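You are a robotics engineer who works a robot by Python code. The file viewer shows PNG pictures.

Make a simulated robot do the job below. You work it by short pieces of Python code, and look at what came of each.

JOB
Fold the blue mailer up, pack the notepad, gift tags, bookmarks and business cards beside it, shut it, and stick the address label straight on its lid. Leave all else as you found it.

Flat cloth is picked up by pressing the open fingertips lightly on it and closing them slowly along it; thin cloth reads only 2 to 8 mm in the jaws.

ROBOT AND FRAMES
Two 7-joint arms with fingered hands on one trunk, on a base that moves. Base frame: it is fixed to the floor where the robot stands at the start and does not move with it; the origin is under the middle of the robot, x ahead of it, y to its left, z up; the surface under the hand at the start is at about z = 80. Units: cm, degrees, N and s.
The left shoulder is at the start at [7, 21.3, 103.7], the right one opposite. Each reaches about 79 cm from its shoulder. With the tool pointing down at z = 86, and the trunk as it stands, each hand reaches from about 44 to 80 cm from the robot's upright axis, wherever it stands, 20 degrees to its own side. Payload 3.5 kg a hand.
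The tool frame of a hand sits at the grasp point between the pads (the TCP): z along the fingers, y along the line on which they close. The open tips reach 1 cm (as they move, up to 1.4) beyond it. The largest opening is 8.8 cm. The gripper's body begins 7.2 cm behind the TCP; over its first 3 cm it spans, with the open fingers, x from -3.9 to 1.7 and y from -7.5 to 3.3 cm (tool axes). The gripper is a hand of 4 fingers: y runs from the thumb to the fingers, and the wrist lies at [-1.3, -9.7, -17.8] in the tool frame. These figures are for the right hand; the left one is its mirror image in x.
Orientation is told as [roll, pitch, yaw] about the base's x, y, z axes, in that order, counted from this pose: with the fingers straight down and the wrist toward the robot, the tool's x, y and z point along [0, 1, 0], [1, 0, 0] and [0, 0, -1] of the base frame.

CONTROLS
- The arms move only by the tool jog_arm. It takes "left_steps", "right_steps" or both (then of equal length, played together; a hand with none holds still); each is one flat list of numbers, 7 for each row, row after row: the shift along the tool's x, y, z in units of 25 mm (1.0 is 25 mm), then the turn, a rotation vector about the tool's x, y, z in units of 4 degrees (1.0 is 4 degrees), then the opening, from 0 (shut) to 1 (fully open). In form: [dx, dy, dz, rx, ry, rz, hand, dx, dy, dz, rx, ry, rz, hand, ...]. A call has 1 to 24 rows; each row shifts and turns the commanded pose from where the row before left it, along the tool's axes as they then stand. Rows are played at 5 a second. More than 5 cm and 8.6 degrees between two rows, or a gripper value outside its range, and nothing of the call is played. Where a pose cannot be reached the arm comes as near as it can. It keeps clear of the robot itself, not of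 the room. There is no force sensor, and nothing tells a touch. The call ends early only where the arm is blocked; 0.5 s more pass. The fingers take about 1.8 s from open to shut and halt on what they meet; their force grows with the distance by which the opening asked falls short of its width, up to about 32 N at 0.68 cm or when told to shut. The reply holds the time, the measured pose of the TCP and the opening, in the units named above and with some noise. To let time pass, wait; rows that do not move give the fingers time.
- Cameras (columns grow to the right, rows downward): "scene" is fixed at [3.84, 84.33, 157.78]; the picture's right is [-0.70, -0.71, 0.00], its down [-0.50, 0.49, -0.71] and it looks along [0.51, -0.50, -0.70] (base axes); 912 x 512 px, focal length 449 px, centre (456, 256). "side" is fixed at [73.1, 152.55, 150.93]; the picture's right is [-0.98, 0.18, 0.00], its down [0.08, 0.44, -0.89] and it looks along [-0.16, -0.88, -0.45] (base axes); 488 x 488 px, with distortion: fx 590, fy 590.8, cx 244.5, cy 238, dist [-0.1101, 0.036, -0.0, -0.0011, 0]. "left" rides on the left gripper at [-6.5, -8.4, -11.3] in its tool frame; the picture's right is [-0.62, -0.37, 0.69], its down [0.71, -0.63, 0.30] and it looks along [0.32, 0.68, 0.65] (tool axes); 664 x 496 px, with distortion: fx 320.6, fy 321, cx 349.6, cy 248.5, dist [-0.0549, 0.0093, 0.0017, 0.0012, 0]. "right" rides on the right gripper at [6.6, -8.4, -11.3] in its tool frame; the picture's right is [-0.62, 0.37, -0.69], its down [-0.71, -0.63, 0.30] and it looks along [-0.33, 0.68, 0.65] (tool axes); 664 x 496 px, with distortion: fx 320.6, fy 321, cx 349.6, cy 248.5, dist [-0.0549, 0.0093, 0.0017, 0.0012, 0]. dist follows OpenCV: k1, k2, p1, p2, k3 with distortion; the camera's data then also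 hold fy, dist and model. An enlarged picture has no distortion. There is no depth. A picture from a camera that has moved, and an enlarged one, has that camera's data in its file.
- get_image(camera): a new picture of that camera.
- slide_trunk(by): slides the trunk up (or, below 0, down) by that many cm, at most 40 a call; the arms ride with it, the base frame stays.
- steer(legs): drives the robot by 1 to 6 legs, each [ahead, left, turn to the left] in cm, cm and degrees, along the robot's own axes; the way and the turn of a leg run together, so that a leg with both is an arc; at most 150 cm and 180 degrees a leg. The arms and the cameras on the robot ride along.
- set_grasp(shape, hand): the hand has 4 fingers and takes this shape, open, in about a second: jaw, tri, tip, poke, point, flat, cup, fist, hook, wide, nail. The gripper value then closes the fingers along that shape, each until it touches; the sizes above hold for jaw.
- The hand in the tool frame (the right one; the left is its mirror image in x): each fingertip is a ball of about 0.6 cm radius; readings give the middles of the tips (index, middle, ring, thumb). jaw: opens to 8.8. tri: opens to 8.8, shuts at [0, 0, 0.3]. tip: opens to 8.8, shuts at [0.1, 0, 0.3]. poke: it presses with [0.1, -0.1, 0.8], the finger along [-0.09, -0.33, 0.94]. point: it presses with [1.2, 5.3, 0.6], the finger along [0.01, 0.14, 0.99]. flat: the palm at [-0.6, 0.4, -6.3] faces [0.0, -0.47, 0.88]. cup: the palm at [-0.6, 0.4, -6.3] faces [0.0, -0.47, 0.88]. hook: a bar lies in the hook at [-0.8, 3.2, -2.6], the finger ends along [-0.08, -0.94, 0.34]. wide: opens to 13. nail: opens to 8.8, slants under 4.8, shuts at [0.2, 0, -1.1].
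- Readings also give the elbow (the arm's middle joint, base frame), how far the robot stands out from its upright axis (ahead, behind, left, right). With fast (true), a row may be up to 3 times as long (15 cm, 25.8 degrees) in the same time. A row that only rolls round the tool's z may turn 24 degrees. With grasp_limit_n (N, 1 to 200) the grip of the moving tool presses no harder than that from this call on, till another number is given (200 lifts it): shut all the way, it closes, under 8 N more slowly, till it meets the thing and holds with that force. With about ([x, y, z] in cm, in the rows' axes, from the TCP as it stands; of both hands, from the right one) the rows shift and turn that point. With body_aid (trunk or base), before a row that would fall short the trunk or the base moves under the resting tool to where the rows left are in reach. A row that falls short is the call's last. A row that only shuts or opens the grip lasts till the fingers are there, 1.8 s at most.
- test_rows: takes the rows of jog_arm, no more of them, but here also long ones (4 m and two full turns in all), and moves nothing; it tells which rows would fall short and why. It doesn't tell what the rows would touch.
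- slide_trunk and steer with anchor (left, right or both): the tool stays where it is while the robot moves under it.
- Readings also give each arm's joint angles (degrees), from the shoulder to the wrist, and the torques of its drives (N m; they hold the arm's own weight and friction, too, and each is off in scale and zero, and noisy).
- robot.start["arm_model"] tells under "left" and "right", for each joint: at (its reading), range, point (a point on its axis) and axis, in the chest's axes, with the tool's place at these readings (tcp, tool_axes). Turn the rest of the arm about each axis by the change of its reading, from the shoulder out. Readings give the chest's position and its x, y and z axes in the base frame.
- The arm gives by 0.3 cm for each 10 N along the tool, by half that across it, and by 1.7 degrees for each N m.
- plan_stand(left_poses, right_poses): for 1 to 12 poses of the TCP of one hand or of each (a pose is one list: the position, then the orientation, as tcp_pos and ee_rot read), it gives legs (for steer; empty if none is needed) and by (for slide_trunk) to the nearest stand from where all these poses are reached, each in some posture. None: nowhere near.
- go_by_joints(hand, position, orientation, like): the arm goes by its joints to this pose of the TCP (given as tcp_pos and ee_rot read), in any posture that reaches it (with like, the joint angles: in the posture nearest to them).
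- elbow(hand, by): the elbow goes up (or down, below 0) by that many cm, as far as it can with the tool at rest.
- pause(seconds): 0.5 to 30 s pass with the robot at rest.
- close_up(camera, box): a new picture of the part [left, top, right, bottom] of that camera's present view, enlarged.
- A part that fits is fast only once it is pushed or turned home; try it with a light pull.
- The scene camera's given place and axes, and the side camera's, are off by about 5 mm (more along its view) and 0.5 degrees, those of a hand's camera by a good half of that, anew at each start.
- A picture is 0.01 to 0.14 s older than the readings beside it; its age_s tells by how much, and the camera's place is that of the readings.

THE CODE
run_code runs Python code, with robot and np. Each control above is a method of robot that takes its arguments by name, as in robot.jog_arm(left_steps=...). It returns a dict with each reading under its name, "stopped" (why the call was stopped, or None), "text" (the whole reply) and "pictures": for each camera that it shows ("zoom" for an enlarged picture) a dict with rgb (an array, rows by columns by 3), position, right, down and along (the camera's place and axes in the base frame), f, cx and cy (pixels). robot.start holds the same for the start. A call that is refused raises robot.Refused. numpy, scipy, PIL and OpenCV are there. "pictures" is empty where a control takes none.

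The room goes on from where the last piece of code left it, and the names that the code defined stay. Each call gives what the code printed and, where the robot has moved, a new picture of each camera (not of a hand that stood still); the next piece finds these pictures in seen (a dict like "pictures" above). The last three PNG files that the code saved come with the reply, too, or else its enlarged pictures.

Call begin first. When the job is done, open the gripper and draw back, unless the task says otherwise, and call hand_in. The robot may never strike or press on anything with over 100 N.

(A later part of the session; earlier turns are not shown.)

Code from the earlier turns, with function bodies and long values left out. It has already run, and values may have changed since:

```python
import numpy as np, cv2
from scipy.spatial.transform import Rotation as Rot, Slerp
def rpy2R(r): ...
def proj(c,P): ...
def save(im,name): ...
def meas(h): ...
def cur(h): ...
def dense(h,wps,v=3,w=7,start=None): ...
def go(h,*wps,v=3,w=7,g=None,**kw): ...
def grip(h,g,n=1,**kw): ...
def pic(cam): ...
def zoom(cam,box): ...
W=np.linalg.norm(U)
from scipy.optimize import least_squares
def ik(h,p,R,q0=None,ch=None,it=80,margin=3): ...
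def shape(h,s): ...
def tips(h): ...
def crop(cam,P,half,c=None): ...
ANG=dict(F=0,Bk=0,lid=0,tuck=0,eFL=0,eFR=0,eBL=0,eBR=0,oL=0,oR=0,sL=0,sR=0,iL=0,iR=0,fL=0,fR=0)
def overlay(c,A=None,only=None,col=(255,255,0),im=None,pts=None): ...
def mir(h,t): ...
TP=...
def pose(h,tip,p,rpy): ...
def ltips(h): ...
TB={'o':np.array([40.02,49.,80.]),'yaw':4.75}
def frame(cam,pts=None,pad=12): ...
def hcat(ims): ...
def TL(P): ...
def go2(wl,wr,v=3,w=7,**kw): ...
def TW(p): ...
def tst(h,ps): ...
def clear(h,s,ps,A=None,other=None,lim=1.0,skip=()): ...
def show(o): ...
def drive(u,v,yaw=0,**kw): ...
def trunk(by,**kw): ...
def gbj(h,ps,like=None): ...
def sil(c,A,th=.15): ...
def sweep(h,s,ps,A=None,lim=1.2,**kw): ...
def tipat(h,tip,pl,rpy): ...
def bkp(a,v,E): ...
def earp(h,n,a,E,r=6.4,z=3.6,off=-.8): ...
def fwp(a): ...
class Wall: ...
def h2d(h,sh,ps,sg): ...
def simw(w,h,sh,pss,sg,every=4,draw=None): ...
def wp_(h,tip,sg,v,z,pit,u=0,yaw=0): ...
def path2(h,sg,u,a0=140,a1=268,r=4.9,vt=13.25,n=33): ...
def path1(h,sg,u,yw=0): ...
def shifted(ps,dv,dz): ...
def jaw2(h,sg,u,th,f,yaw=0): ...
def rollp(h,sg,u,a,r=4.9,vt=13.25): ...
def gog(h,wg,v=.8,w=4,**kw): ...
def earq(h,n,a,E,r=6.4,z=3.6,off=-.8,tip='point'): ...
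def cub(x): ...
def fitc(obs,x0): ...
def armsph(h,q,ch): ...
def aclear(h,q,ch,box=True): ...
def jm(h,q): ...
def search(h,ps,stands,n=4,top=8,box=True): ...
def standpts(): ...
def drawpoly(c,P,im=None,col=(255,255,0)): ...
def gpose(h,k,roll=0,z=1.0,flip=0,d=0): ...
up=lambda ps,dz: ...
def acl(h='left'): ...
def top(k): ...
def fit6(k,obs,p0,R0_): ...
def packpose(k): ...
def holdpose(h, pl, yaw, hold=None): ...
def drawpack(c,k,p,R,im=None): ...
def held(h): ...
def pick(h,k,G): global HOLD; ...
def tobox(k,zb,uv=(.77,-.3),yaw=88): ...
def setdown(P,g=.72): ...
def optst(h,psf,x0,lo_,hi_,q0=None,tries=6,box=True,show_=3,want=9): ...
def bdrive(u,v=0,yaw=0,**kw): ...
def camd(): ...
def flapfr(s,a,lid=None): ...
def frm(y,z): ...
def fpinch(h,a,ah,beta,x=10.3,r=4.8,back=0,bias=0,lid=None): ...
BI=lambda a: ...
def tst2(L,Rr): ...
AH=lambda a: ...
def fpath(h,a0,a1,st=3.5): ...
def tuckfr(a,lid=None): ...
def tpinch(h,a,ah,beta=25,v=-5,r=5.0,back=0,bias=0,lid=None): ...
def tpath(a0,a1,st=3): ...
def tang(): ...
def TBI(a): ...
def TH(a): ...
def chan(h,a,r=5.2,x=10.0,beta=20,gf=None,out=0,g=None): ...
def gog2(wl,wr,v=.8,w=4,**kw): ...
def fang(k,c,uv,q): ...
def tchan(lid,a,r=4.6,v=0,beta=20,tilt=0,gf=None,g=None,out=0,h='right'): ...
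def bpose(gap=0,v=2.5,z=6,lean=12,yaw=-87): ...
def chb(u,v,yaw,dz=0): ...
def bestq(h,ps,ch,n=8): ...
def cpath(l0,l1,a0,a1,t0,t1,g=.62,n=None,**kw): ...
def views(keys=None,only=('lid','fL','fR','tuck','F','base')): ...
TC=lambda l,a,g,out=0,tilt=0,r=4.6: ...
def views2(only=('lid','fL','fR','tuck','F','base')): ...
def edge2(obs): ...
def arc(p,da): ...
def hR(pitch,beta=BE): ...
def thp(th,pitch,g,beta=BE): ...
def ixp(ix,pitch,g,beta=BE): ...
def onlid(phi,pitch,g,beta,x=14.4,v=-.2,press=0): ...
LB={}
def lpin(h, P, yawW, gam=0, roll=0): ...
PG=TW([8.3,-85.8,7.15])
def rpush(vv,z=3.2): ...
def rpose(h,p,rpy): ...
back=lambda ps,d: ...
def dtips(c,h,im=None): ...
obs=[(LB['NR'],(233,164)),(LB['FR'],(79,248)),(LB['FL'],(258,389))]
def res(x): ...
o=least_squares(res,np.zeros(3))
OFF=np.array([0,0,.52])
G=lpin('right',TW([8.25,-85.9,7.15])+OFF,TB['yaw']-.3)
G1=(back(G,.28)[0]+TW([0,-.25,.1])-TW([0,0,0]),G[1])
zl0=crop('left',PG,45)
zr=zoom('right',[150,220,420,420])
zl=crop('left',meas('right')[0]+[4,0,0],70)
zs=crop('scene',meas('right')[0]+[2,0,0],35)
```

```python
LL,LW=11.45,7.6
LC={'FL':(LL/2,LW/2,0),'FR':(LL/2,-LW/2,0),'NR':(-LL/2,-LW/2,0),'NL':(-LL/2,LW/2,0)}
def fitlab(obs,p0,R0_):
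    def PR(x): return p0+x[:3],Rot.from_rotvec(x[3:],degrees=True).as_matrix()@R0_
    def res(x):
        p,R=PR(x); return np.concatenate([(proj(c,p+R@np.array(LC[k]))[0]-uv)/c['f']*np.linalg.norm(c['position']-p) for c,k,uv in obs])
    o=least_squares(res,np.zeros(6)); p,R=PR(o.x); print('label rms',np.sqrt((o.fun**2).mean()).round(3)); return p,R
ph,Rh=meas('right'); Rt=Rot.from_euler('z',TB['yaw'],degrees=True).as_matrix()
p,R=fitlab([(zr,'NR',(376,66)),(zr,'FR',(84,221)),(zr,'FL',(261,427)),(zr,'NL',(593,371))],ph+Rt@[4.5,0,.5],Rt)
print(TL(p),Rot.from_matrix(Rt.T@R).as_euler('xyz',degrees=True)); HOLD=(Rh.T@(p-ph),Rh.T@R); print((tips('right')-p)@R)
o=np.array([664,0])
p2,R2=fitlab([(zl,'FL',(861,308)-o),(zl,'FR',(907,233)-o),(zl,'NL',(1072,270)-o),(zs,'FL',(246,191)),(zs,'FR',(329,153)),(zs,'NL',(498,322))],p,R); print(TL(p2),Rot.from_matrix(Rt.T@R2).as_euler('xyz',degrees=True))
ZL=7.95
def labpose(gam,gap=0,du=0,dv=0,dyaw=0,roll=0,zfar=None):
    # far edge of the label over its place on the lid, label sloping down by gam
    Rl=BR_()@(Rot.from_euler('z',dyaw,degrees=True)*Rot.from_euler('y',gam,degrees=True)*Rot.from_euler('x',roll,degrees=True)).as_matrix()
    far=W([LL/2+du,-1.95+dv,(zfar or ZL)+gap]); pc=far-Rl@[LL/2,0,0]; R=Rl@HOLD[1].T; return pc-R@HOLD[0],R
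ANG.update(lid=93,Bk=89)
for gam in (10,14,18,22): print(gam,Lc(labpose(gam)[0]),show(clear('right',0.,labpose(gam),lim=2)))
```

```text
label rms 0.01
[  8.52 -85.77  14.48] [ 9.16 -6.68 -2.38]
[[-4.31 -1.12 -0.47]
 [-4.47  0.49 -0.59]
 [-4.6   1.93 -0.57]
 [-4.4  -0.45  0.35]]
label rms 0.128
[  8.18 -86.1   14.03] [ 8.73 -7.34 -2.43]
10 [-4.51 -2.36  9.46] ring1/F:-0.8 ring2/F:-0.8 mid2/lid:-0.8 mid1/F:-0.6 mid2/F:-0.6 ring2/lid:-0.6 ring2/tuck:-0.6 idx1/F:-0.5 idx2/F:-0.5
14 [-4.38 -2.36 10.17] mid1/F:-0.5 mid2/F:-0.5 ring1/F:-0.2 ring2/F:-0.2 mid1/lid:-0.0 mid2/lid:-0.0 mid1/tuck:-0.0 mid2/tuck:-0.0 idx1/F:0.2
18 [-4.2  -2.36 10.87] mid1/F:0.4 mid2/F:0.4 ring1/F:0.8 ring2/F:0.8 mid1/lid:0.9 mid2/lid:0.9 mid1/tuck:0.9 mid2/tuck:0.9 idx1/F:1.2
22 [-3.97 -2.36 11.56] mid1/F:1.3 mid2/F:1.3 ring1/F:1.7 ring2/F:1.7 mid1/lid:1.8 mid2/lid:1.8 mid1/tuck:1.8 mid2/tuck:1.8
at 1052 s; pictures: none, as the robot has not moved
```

```python
def pinp(z,u=5.0,v=-1.95,yaw=-70,lean=10):
    R=BR_()@Rot.from_euler('y',lean,degrees=True).as_matrix()@rpy2R([0,0,yaw]); return W([u,v,z])-R@mir('left',TP['poke']),R
print(show(clear('left','poke',pinp(8.8),other=('right',0.,labpose(19)),lim=4)))
for (u,v,yaw) in [(-55,22,-25),(-55,16,-20),(-52,20,-28),(-56,10,-15)]:
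    ch=chb(u,v,yaw); t=TL(ch[0]); print((u,v,yaw),t[:2],'leg',np.hypot(t[0]+12,t[1]-25).round(1),'R',ik('right',*labpose(19),None,ch)[0].round(),ik('right',*labpose(19),None,ch)[1],'L',bestq('left',pinp(8.8),ch))
T=(rpose('right',[56,-8,27],[0,0,0])[0],Rot.from_rotvec(np.radians(15)*Rt[:,1]).as_matrix()@cur('right')[1]); tst('right',dense('right',[T]))
go('right',up(back(cur('right'),4),5),T,v=2,w=4)
```

```text
idxT/lid:0.2 idx2/lid:1.3 idx3/lid:1.3 idxT/Bk:2.6 mid1/lid:2.6 mid2/lid:2.6 mid1/Bk:2.7 mid2/Bk:2.7 mid3/lid:2.7
(-55, 22, -25) [-19.46  65.06] leg 40.8 R [125.   7.  56.  98.  49.  -4. 150.] 0.0 L (22, [113, -1, 13, 49, -22, -42, -20])
(-55, 16, -20) [-23.93  61.06] leg 38.0 R [126.   5.  59. 102.  54.  -2. 159.] 0.04 L (32, [103, 10, 72, 46, 52, -33, -86])
(-52, 20, -28) [-18.95  61.49] leg 37.1 R [127.   4.  59. 103.  50.  -2. 154.] 0.01 L (44, [112, 21, 57, 70, 34, -28, -63])
(-56, 10, -15) [-29.06  57.8 ] leg 37.0 R [125.   1.  61. 100.  58.  -2. 166.] 0.0 L (22, [114, -1, 5, 50, -38, -42, -18])
right every row is in reach
R [ 60.9  -69.13  26.96] [  -0.1   75.1 -132.1] w 0.01 err [-0.01  0.34 -0.04] 0.2 idx [ 61.31 -69.26  26.48] th [ 61.05 -68.92  27.33] J [145, 28, 58, 108, 47, -13, 148]
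at 1055 s; pictures: scene, right, side
```

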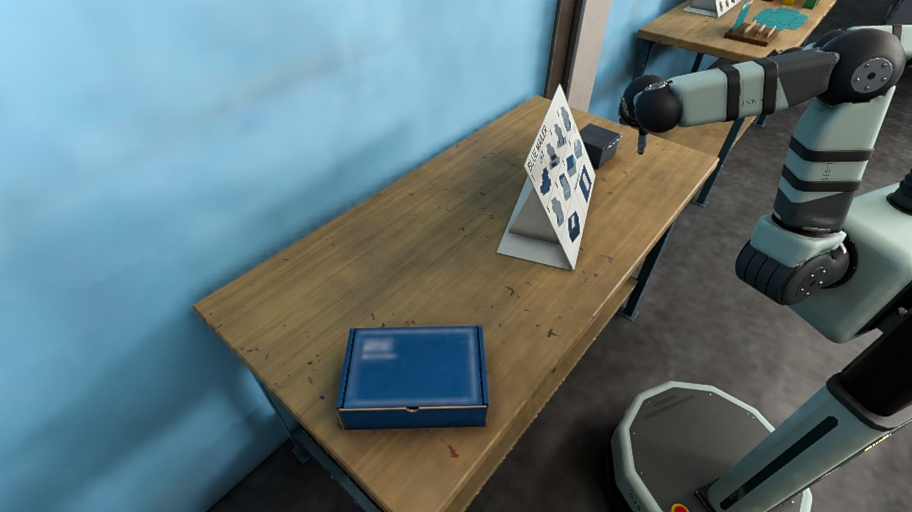

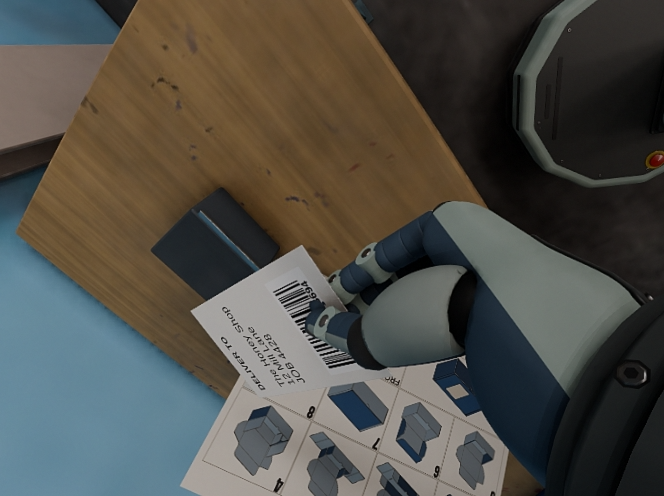

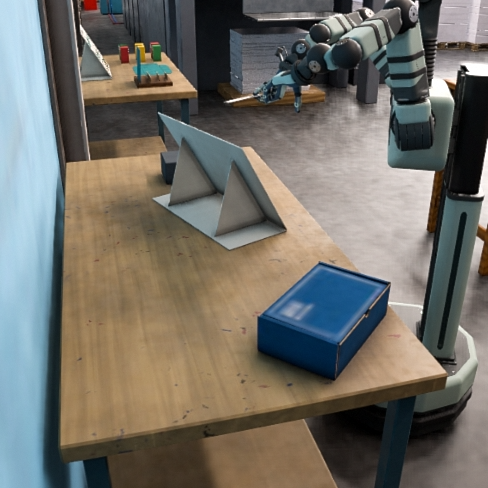

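```python
print(TL(meas('right')[0]))
drive(-62,-48,-45); drive(-58,60,-76); 
bdrive(-53,21,-28); print(Lc(cur('left')[0]),Lc(cur('right')[0]))
```

```text
[ -9.97 -82.07  26.96]
drive None  [-61.67 -48.45] -45.2
drive None  [-57.22  60.42] -76.8
drive None  [-19.16  62.61] -76.7
in box frame [-52.98  20.59] -28.5
[-4.53 22.55 32.91] [ -7.42 -12.52  26.92]
at 1068 s; pictures: scene, right, left, side
```

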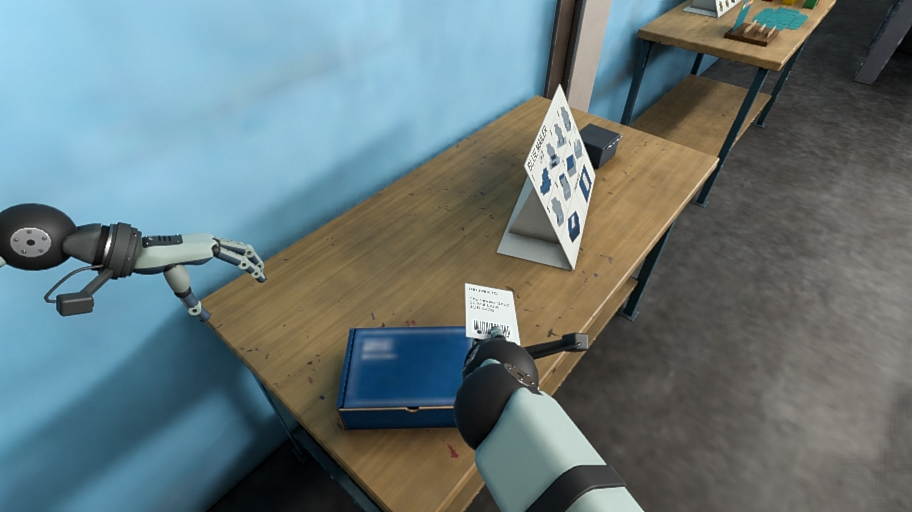

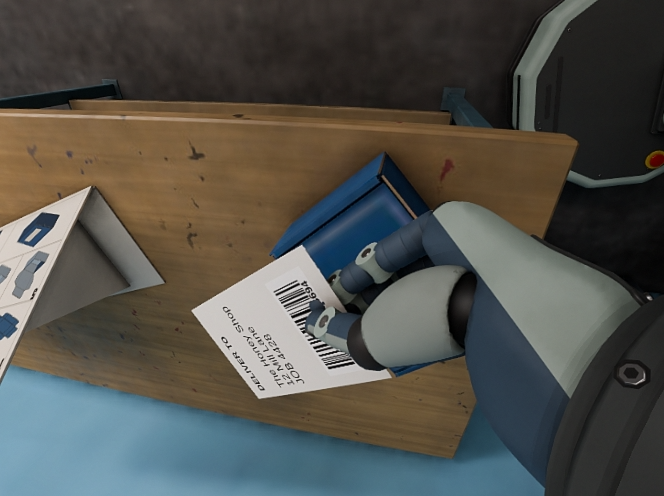

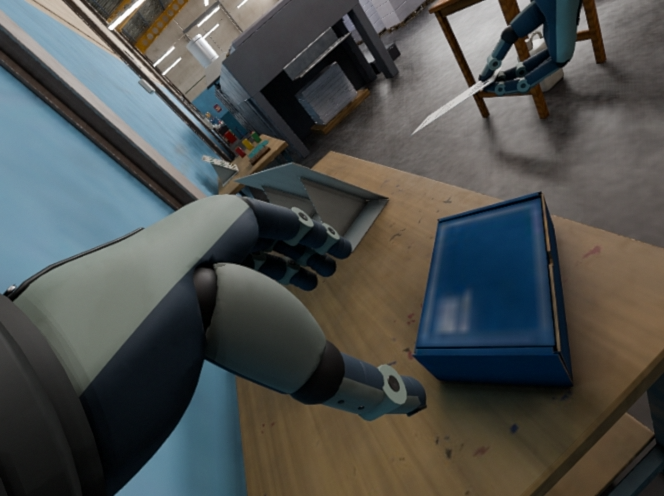

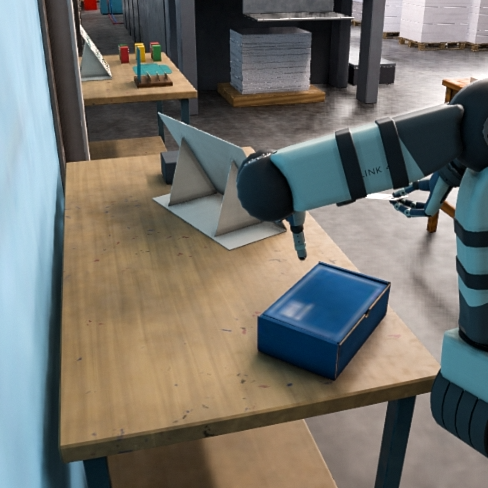

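```python
zs=frame('scene',pad=8); zd=frame('side',pad=8); zl=zoom('left',[400,180,600,400]); zr=zoom('right',[150,220,420,420])
on=('lid','F','sL','sR')
save(hcat([overlay(zs,only=on),overlay(zd,only=on)]),'a.png'); save(hcat([zs['rgb'],zd['rgb']]),'b.png'); save(hcat([overlay(zl,only=on),zr['rgb']]),'c.png')
```

```text
at 1068 s; pictures: a.png, b.png, c.png
```

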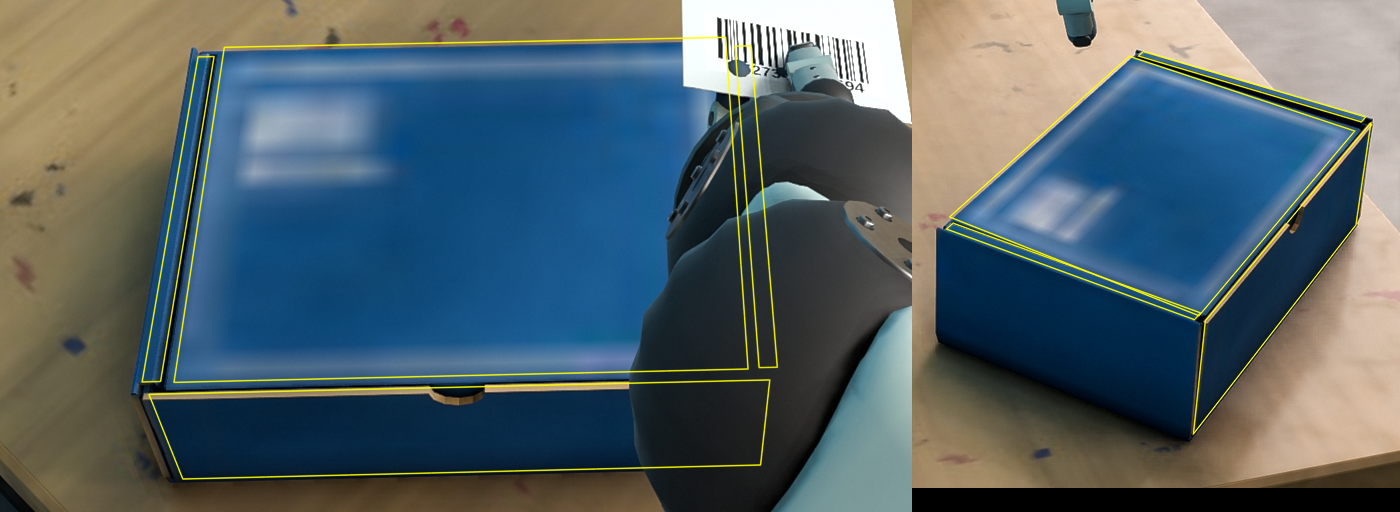

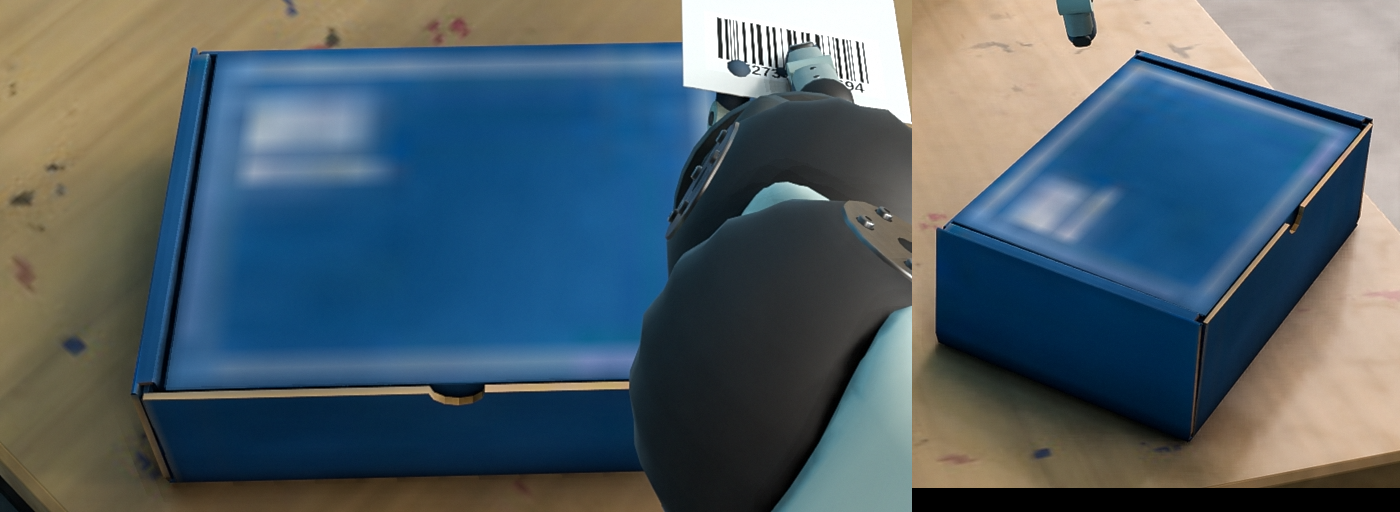

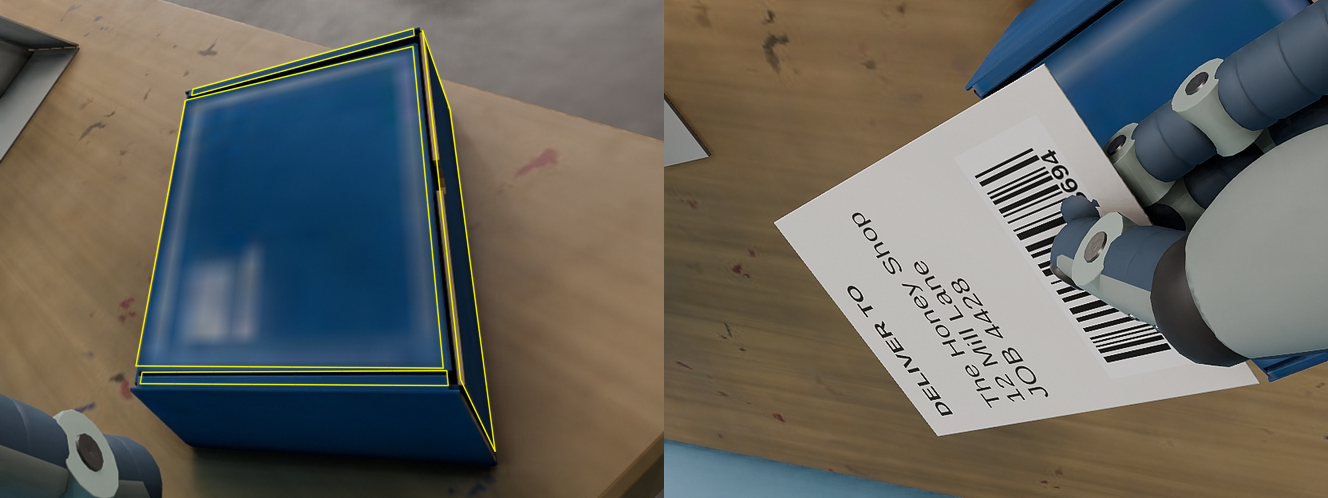

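```python
B['o']=W([-.1,.1,0]); o=np.array([664,0]); ZL=8.03
p,R=held('right'); ph,Rh=meas('right')
p,R=fitlab([(zr,'NR',(1043,65)-o),(zr,'FR',(774,222)-o),(zr,'FL',(938,436)-o),(zr,'NL',(1259,383)-o)],p,R); HOLD=(Rh.T@(p-ph),Rh.T@R); print((tips('right')-p)@R,Rot.from_matrix(BR_().T@R).as_euler('xyz',degrees=True))
shape('left','poke')
Lw=[pose('left','tcp',[-2,22,24],[-25,-8,-45]),pose('left','tcp',[2,17,15],[-35,0,-40])]
Rw=[labpose(19,8),labpose(19,2.5)]
tst2(Lw,Rw); print(show(clear('left','poke',Lw[-1],other=('right',0.,Rw[-1]),lim=5)))
go2(Lw,Rw,v=1.8,w=4)
def lviews():
    zs=frame('scene',pad=8); cl=pic('left'); zr=zoom('right',[130,170,500,448]); P=np.array([held('right')[0]+held('right')[1]@np.array(LC[k]) for k in('FL','FR','NR','NL')])
    T=W([[LL/2,-1.95+LW/2,8.03],[LL/2,-1.95-LW/2,8.03],[-LL/2,-1.95-LW/2,7.8],[-LL/2,-1.95+LW/2,7.8]]); zl=frame('left',pts=[[-9,3,8],[9,3,8],[9,-8,8],[-9,-8,15],[6,-2,13]],pad=15)
    f=lambda c:drawpoly(c,T,drawpoly(c,P,overlay(c,only=('lid',)),(255,0,0)),(0,255,0))
    save(f(zs),'a.png'); save(hcat([f(zl),f(zr)]),'b.png'); return zs,zl,zr
zs,zl,zr=lviews()
```

```text
label rms 0.009
[[-4.45 -1.02 -0.43]
 [-4.52  0.33 -0.43]
 [-4.65  1.8  -0.37]
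 [-4.5  -0.42  0.32]] [12.82  9.5  -1.57]
every row is in reach
left fingertips at the last pose, as now bent (base frame): [[52.8, 68.9, 94.8], [55.8, 70.2, 97.7], [57.1, 70.6, 97.3], [54.2, 69.5, 98.3]]
right fingertips at the last pose, as now bent (base frame): [[35.1, 59.3, 93.4], [35.9, 60.3, 93.3], [36.8, 61.4, 93.4], [35.7, 59.5, 94.2]]

L [ 1.94 17.07 15.08] [-35.   -0.3 -39.9] w 0.01 err [-0.06  0.07  0.08] 0.3 idx [ 1.78 16.68 14.95] th [ 2.75 18.39 18.12] J [142, 8, -36, 106, -67, -10, -1]
R [-4.32 -2.48 13.85] [  27.5   62.5 -151. ] w 0.01 err [-0.16  0.02 -0.  ] 0.2 idx [-4.19 -2.96 13.44] th [-4.   -2.35 14.16] J [133, 1, 56, 103, 49, -4, 156]
at 1074 s; pictures: scene, right, left, side, a.png, b.png
```

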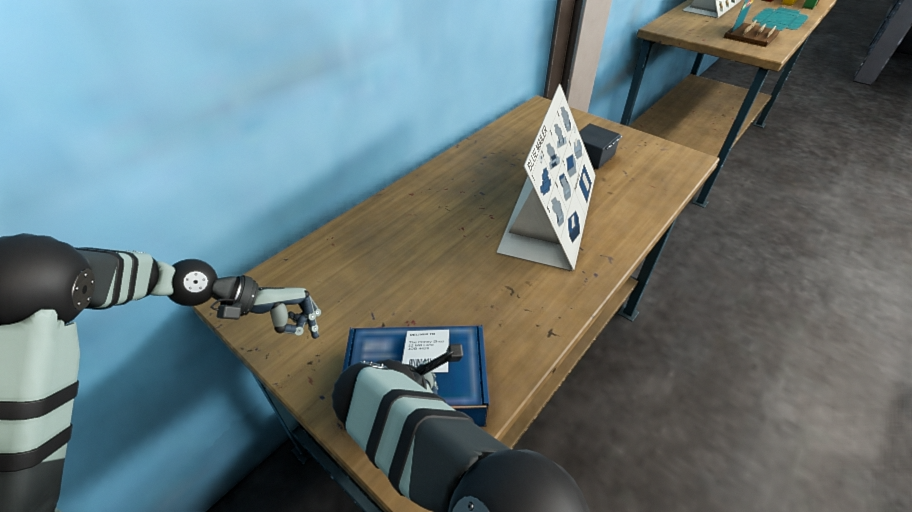

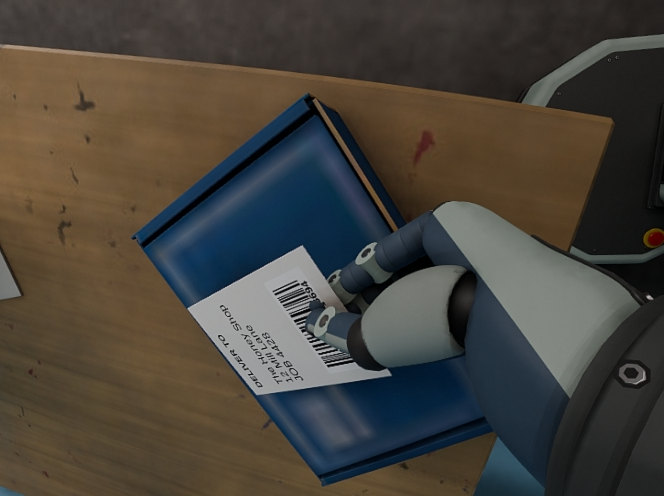

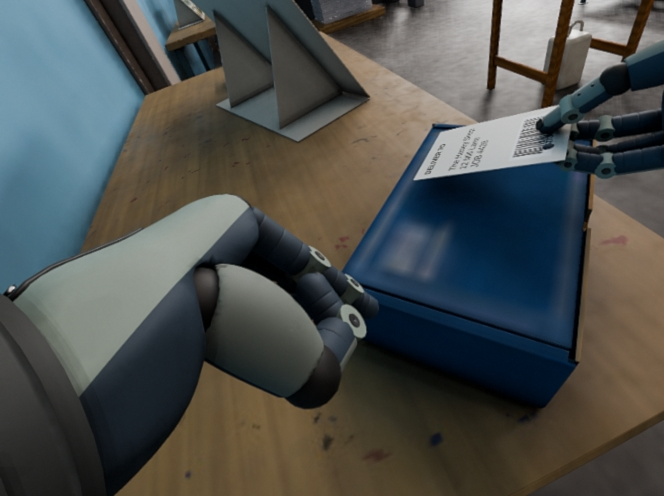

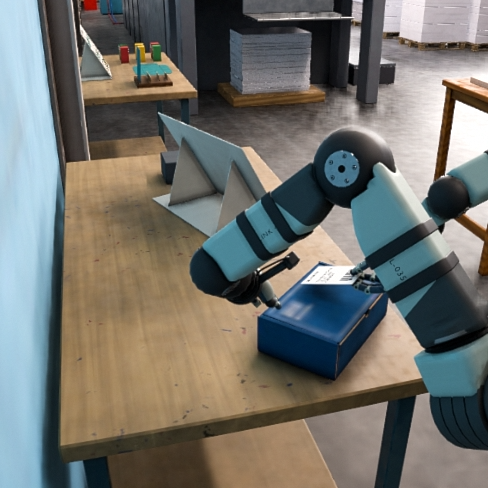

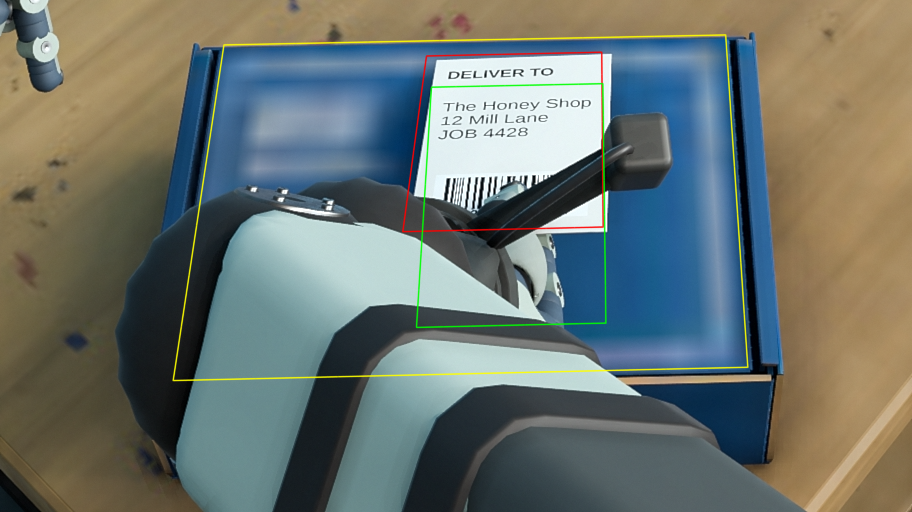

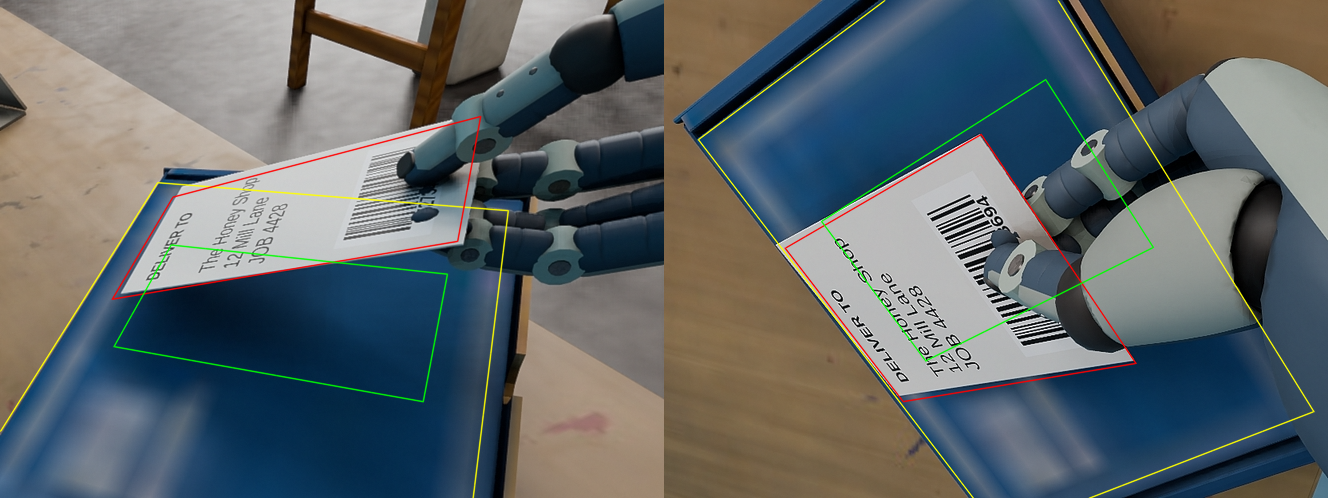

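```python
def rep(p,R):
    C={k:Lc(p+R@np.array(v)) for k,v in LC.items()}; print('label in box',Lc(p),Rot.from_matrix(BR_().T@R).as_euler('xyz',degrees=True),{k:v.round(2).tolist() for k,v in C.items()})
rep(*held('right'))
p,R=fitlab([(zs,'FL',(436,60)),(zs,'FR',(611,54)),(zs,'NR',(606,232)),(zl,'FL',(121,293)),(zl,'FR',(180,186)),(zl,'NL',(463,246))],*held('right')); rep(p,R)
o=np.array([664,0])
p3,R3=fitlab([(zr,'NR',(979,134)-o),(zr,'FR',(777,244)-o),(zr,'FL',(899,394)-o),(zr,'NL',(1134,362)-o)],p,R); rep(p3,R3)
```

```text
label in box [ 0.16 -1.93 12.4 ] [-0.14 18.83 -0.02] {'FL': [5.58, 1.86, 10.55], 'FR': [5.58, -5.74, 10.57], 'NR': [-5.26, -5.73, 14.26], 'NL': [-5.26, 1.87, 14.24]}
label rms 0.032
label in box [-0.07 -2.22 12.42] [-2.89 18.05 -1.69] {'FL': [5.42, 1.41, 10.46], 'FR': [5.32, -6.18, 10.83], 'NR': [-5.57, -5.86, 14.38], 'NL': [-5.46, 1.73, 14.01]}
label rms 0.012
label in box [ 0.12 -2.11 12.52] [-2.46 19.01 -1.42] {'FL': [5.57, 1.56, 10.5], 'FR': [5.49, -6.04, 10.81], 'NR': [-5.33, -5.77, 14.54], 'NL': [-5.25, 1.83, 14.23]}
at 1074 s; pictures: none, as the robot has not moved
```

```python
Rm=Rot.from_matrix([R,R3]).mean().as_matrix(); pm=(p*.65+p3*.35)
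pc,Rc=cur('right'); HOLD=(Rc.T@(pm-pc),Rc.T@Rm)
go('right',labpose(19,.7),v=.6,w=1.5)
def held(h): ph,Rh=cur(h); return ph+Rh@HOLD[0],Rh@HOLD[1]
zs,zl,zr=lviews()
```

```text
R [-3.8  -2.29 11.89] [  21.6   63.4 -155.7] w 0.01 err [ 0.04  0.09 -0.11] 0.3 idx [-3.66 -2.74 11.45] th [-3.48 -2.18 12.2 ] J [130, 2, 56, 103, 47, -3, 155]
at 1075 s; pictures: scene, right, side, a.png, b.png
```

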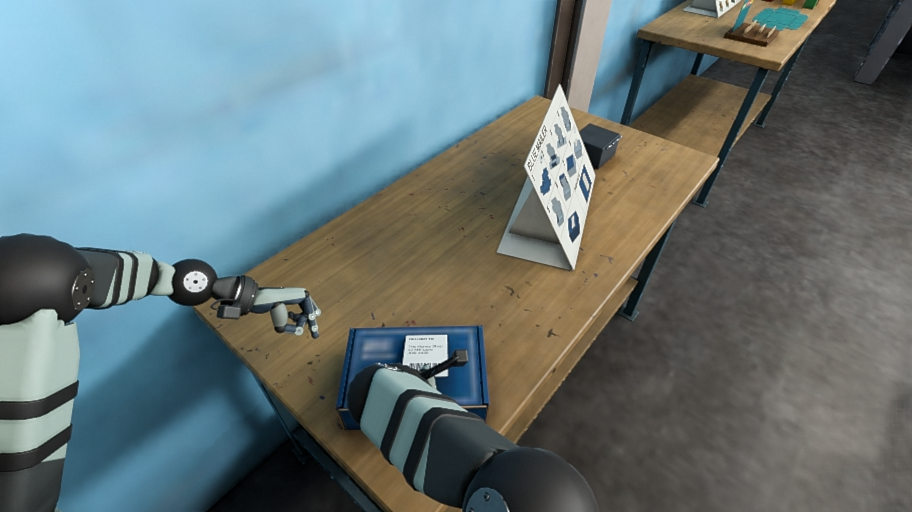

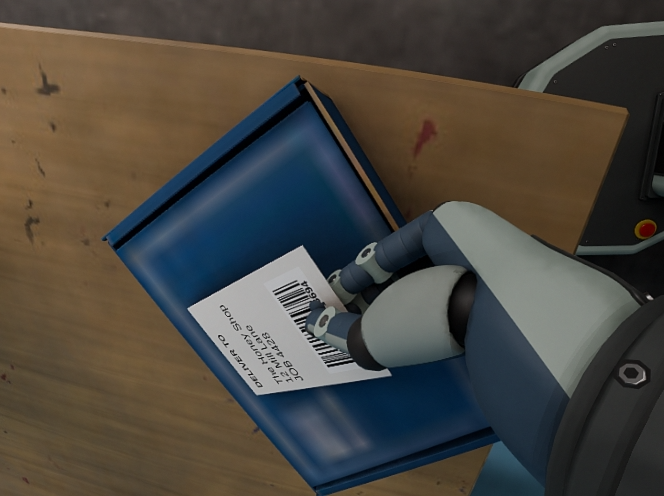

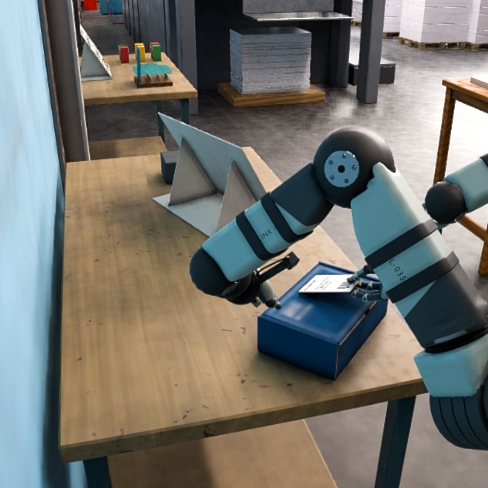

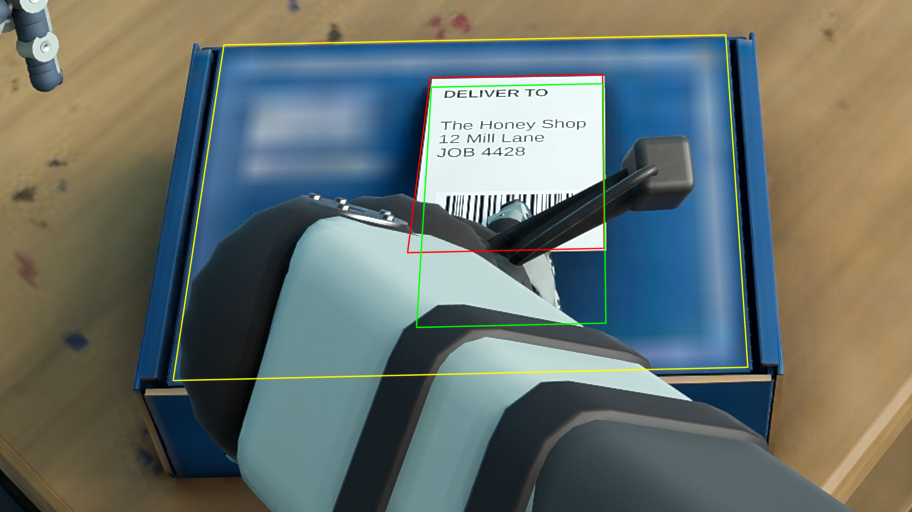

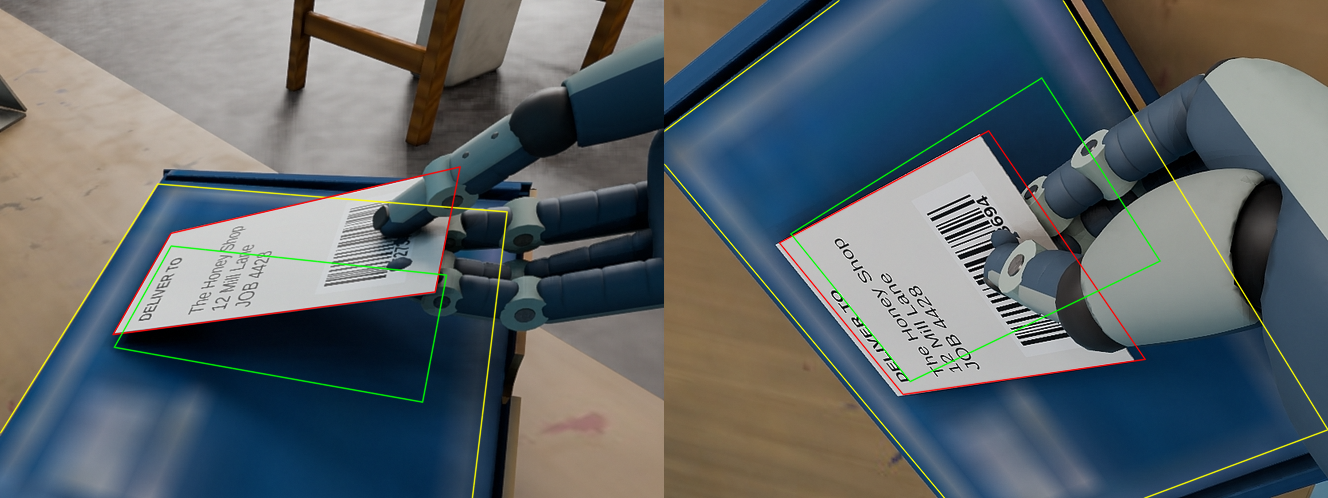

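```python
wl=[pinp(15,u=5.5,v=6),pinp(11,u=5.05)]
ps=dense('left',wl); tst('left',ps+[pinp(8.3,u=5.05)]); sweep('left','poke',ps,lim=3,other=('right',0.,cur('right')))
go('left',*wl,v=1.8,w=5); print(ltips('left'))
zs=frame('scene',pad=8); zr=zoom('right',[100,200,400,425]); zl=zoom('left',[250,130,600,392])
save(dtips(zs,'left'),'a.png'); save(hcat([dtips(zl,'left'),dtips(zr,'left')]),'b.png')
```

```text
left every row is in reach
left clear: idxT/lid:2.4
L [ 5.21 -2.06 11.35] [ -9.4   3.4 -70.5] w 0.01 err [-0.12 -0.07  0.15] 0.2 idx [ 4.96 -2.27 11.06] th [ 5.27 -2.03 14.76] J [123, -10, -20, 62, -55, -22, 4]
[[ 4.96 -2.27 11.06]
 [ 6.6  -1.53 15.01]
 [ 7.76 -0.81 15.57]
 [ 5.27 -2.03 14.76]]
at 1078 s; pictures: scene, left, side, a.png, b.png
```

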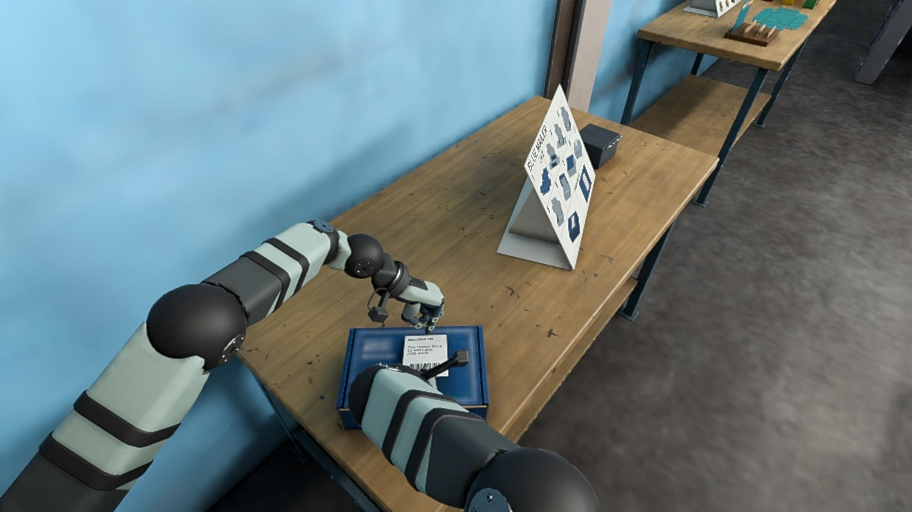

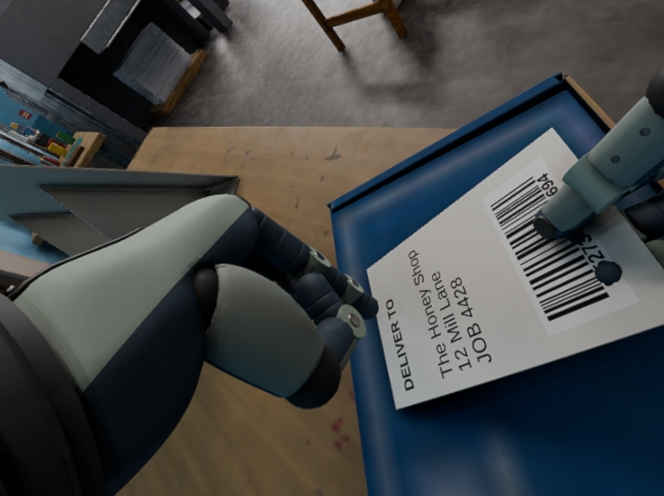

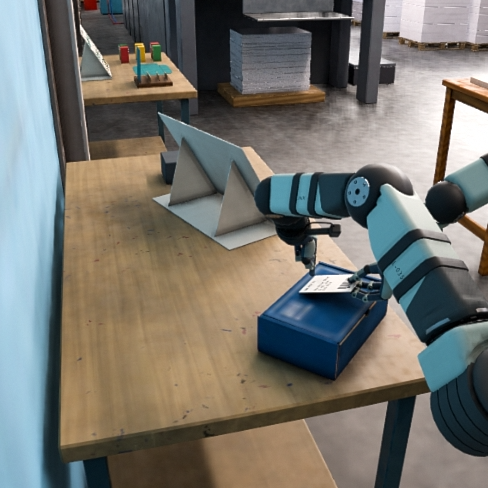

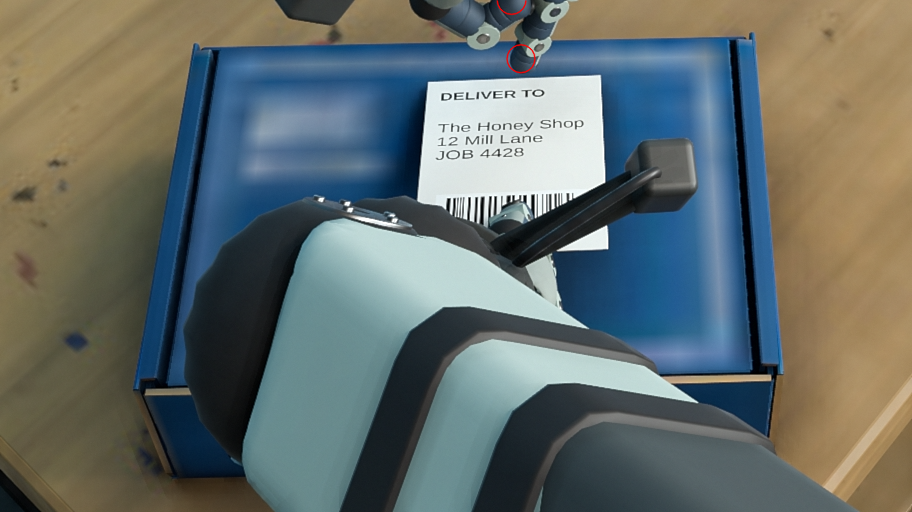

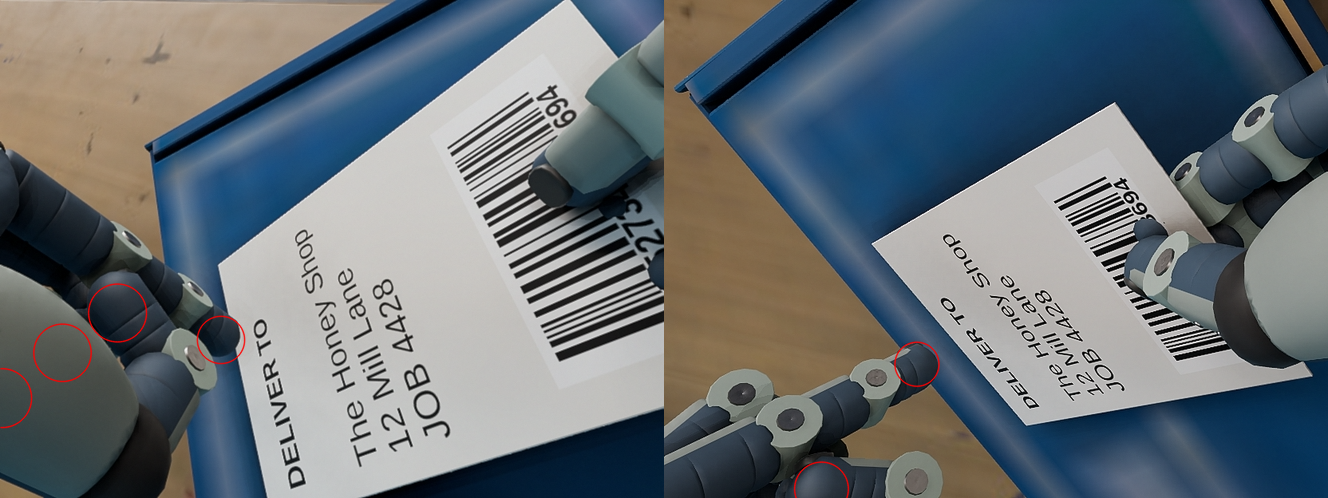

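```python
go('right',labpose(19,-.05),v=.3,w=1.5); grip('right',0,n=2,quiet=True)
zs=frame('scene',pad=8); zl=zoom('left',[330,110,664,440])
def whitequad(c):
    f=c['rgb'].astype(int); m=((f.min(2)>140)&(f.max(2)-f.min(2)<40)).astype(np.uint8); return m
T=W([[LL/2,-1.95+LW/2,8.03],[LL/2,-1.95-LW/2,8.03],[-LL/2,-1.95-LW/2,7.8],[-LL/2,-1.95+LW/2,7.8]])
P=np.array([held('right')[0]+held('right')[1]@np.array(LC[k]) for k in('FL','FR','NR','NL')])
save(drawpoly(zs,P,None,(255,0,0)),'a.png'); save(drawpoly(zl,P,None,(255,0,0)),'b.png'); print(proj(zs,P),proj(zl,P))
```

```text
R [-3.91 -2.3  11.1 ] [  21.3   63.5 -155.8] w 0.01 err [-0.08  0.08 -0.15] 0.4 idx [-3.75 -2.74 10.76] th [-3.59 -2.19 11.41] J [129, 2, 55, 103, 46, -2, 155]
[[431.05  87.36]
 [602.37  83.87]
 [604.   257.98]
 [408.75 262.3 ]] [[192.41 441.46]
 [152.98 242.43]
 [430.47  45.23]
 [646.14 325.83]]
at 1081 s; pictures: scene, right, side, a.png, b.png
```

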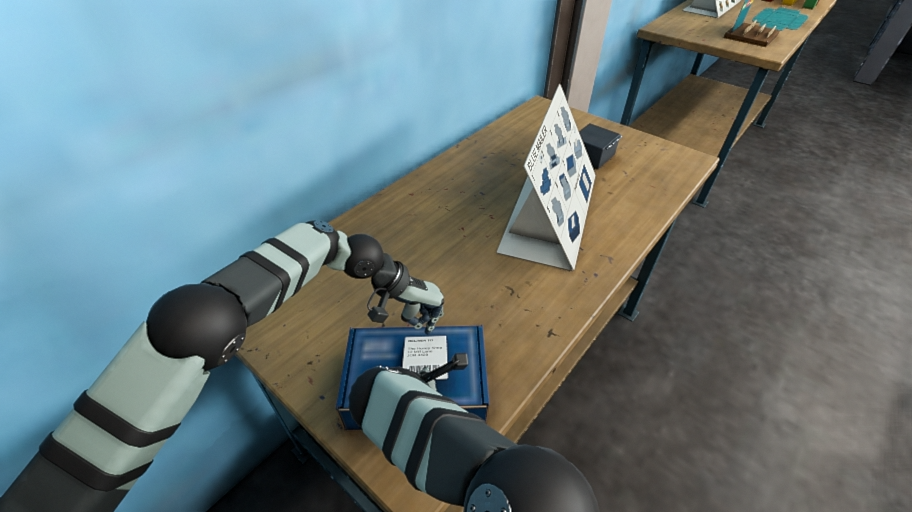

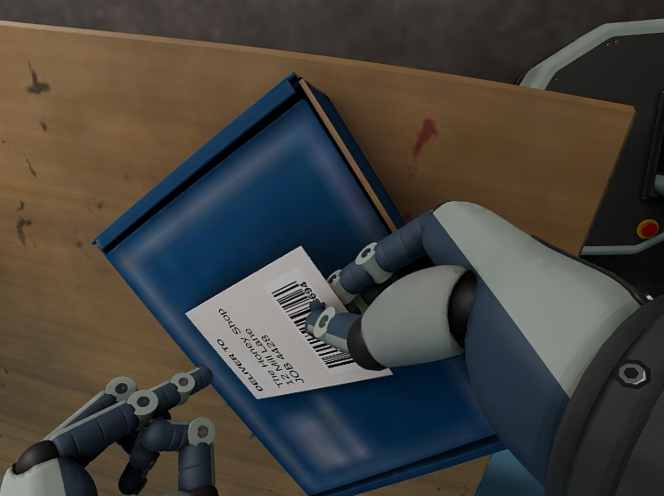

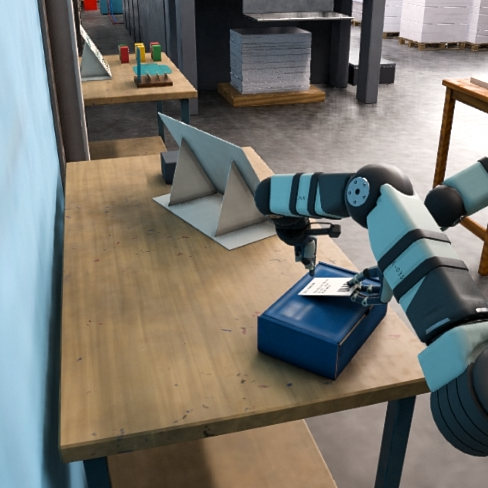

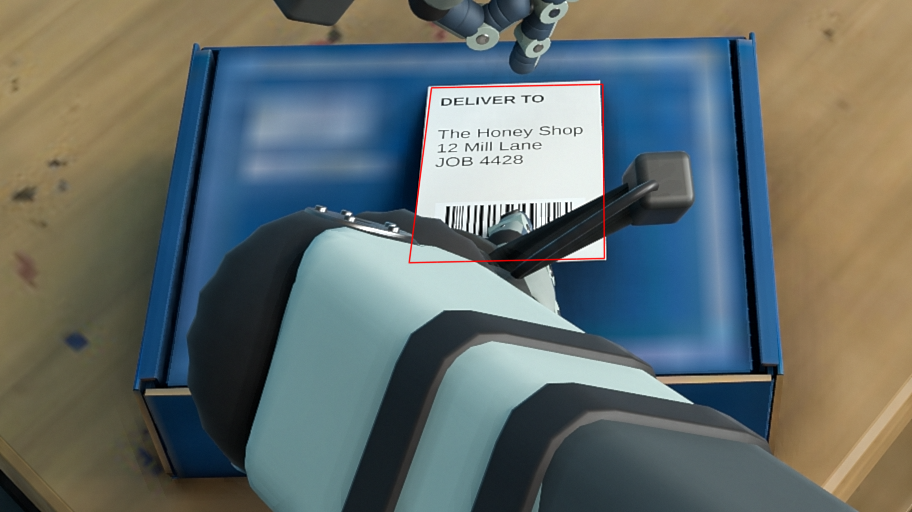

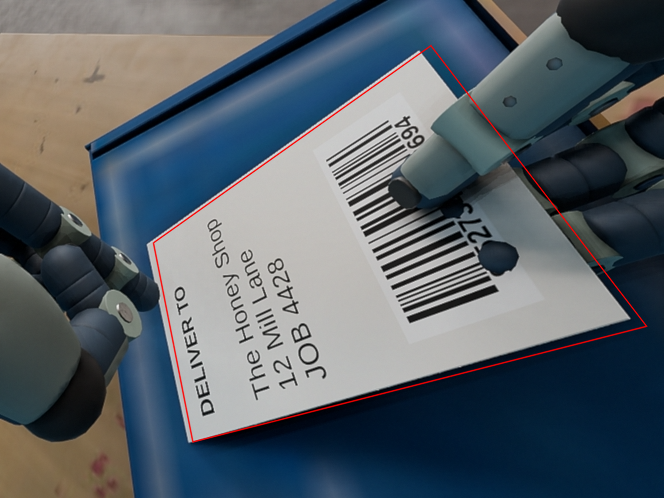

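```python
go('right',labpose(19,-.05,dyaw=-.6),v=.3,w=.6,quiet=True)
go('left',pinp(9.6,u=5.15,v=-1.75),v=.6,quiet=True); go('left',pinp(8.6,u=5.15,v=-1.75),v=.25); print(ltips('left')[0])
zs=frame('scene',pad=8); zl=zoom('left',[300,110,664,440]); zr=zoom('right',[100,200,420,440])
save(zs['rgb'],'a.png'); save(hcat([zl['rgb'],zr['rgb']]),'b.png')
```

```text
L [ 5.47 -1.93  9.31] [ -9.4   3.2 -70.4] w 0.01 err [ 0.04 -0.14  0.51] 0.2 idx [ 5.27 -1.99  9.14] th [ 5.54 -1.76 12.8 ] J [121, -10, -20, 63, -54, -20, 2]
[ 5.27 -1.99  9.14]
at 1083 s; pictures: scene, left, side, a.png, b.png
```

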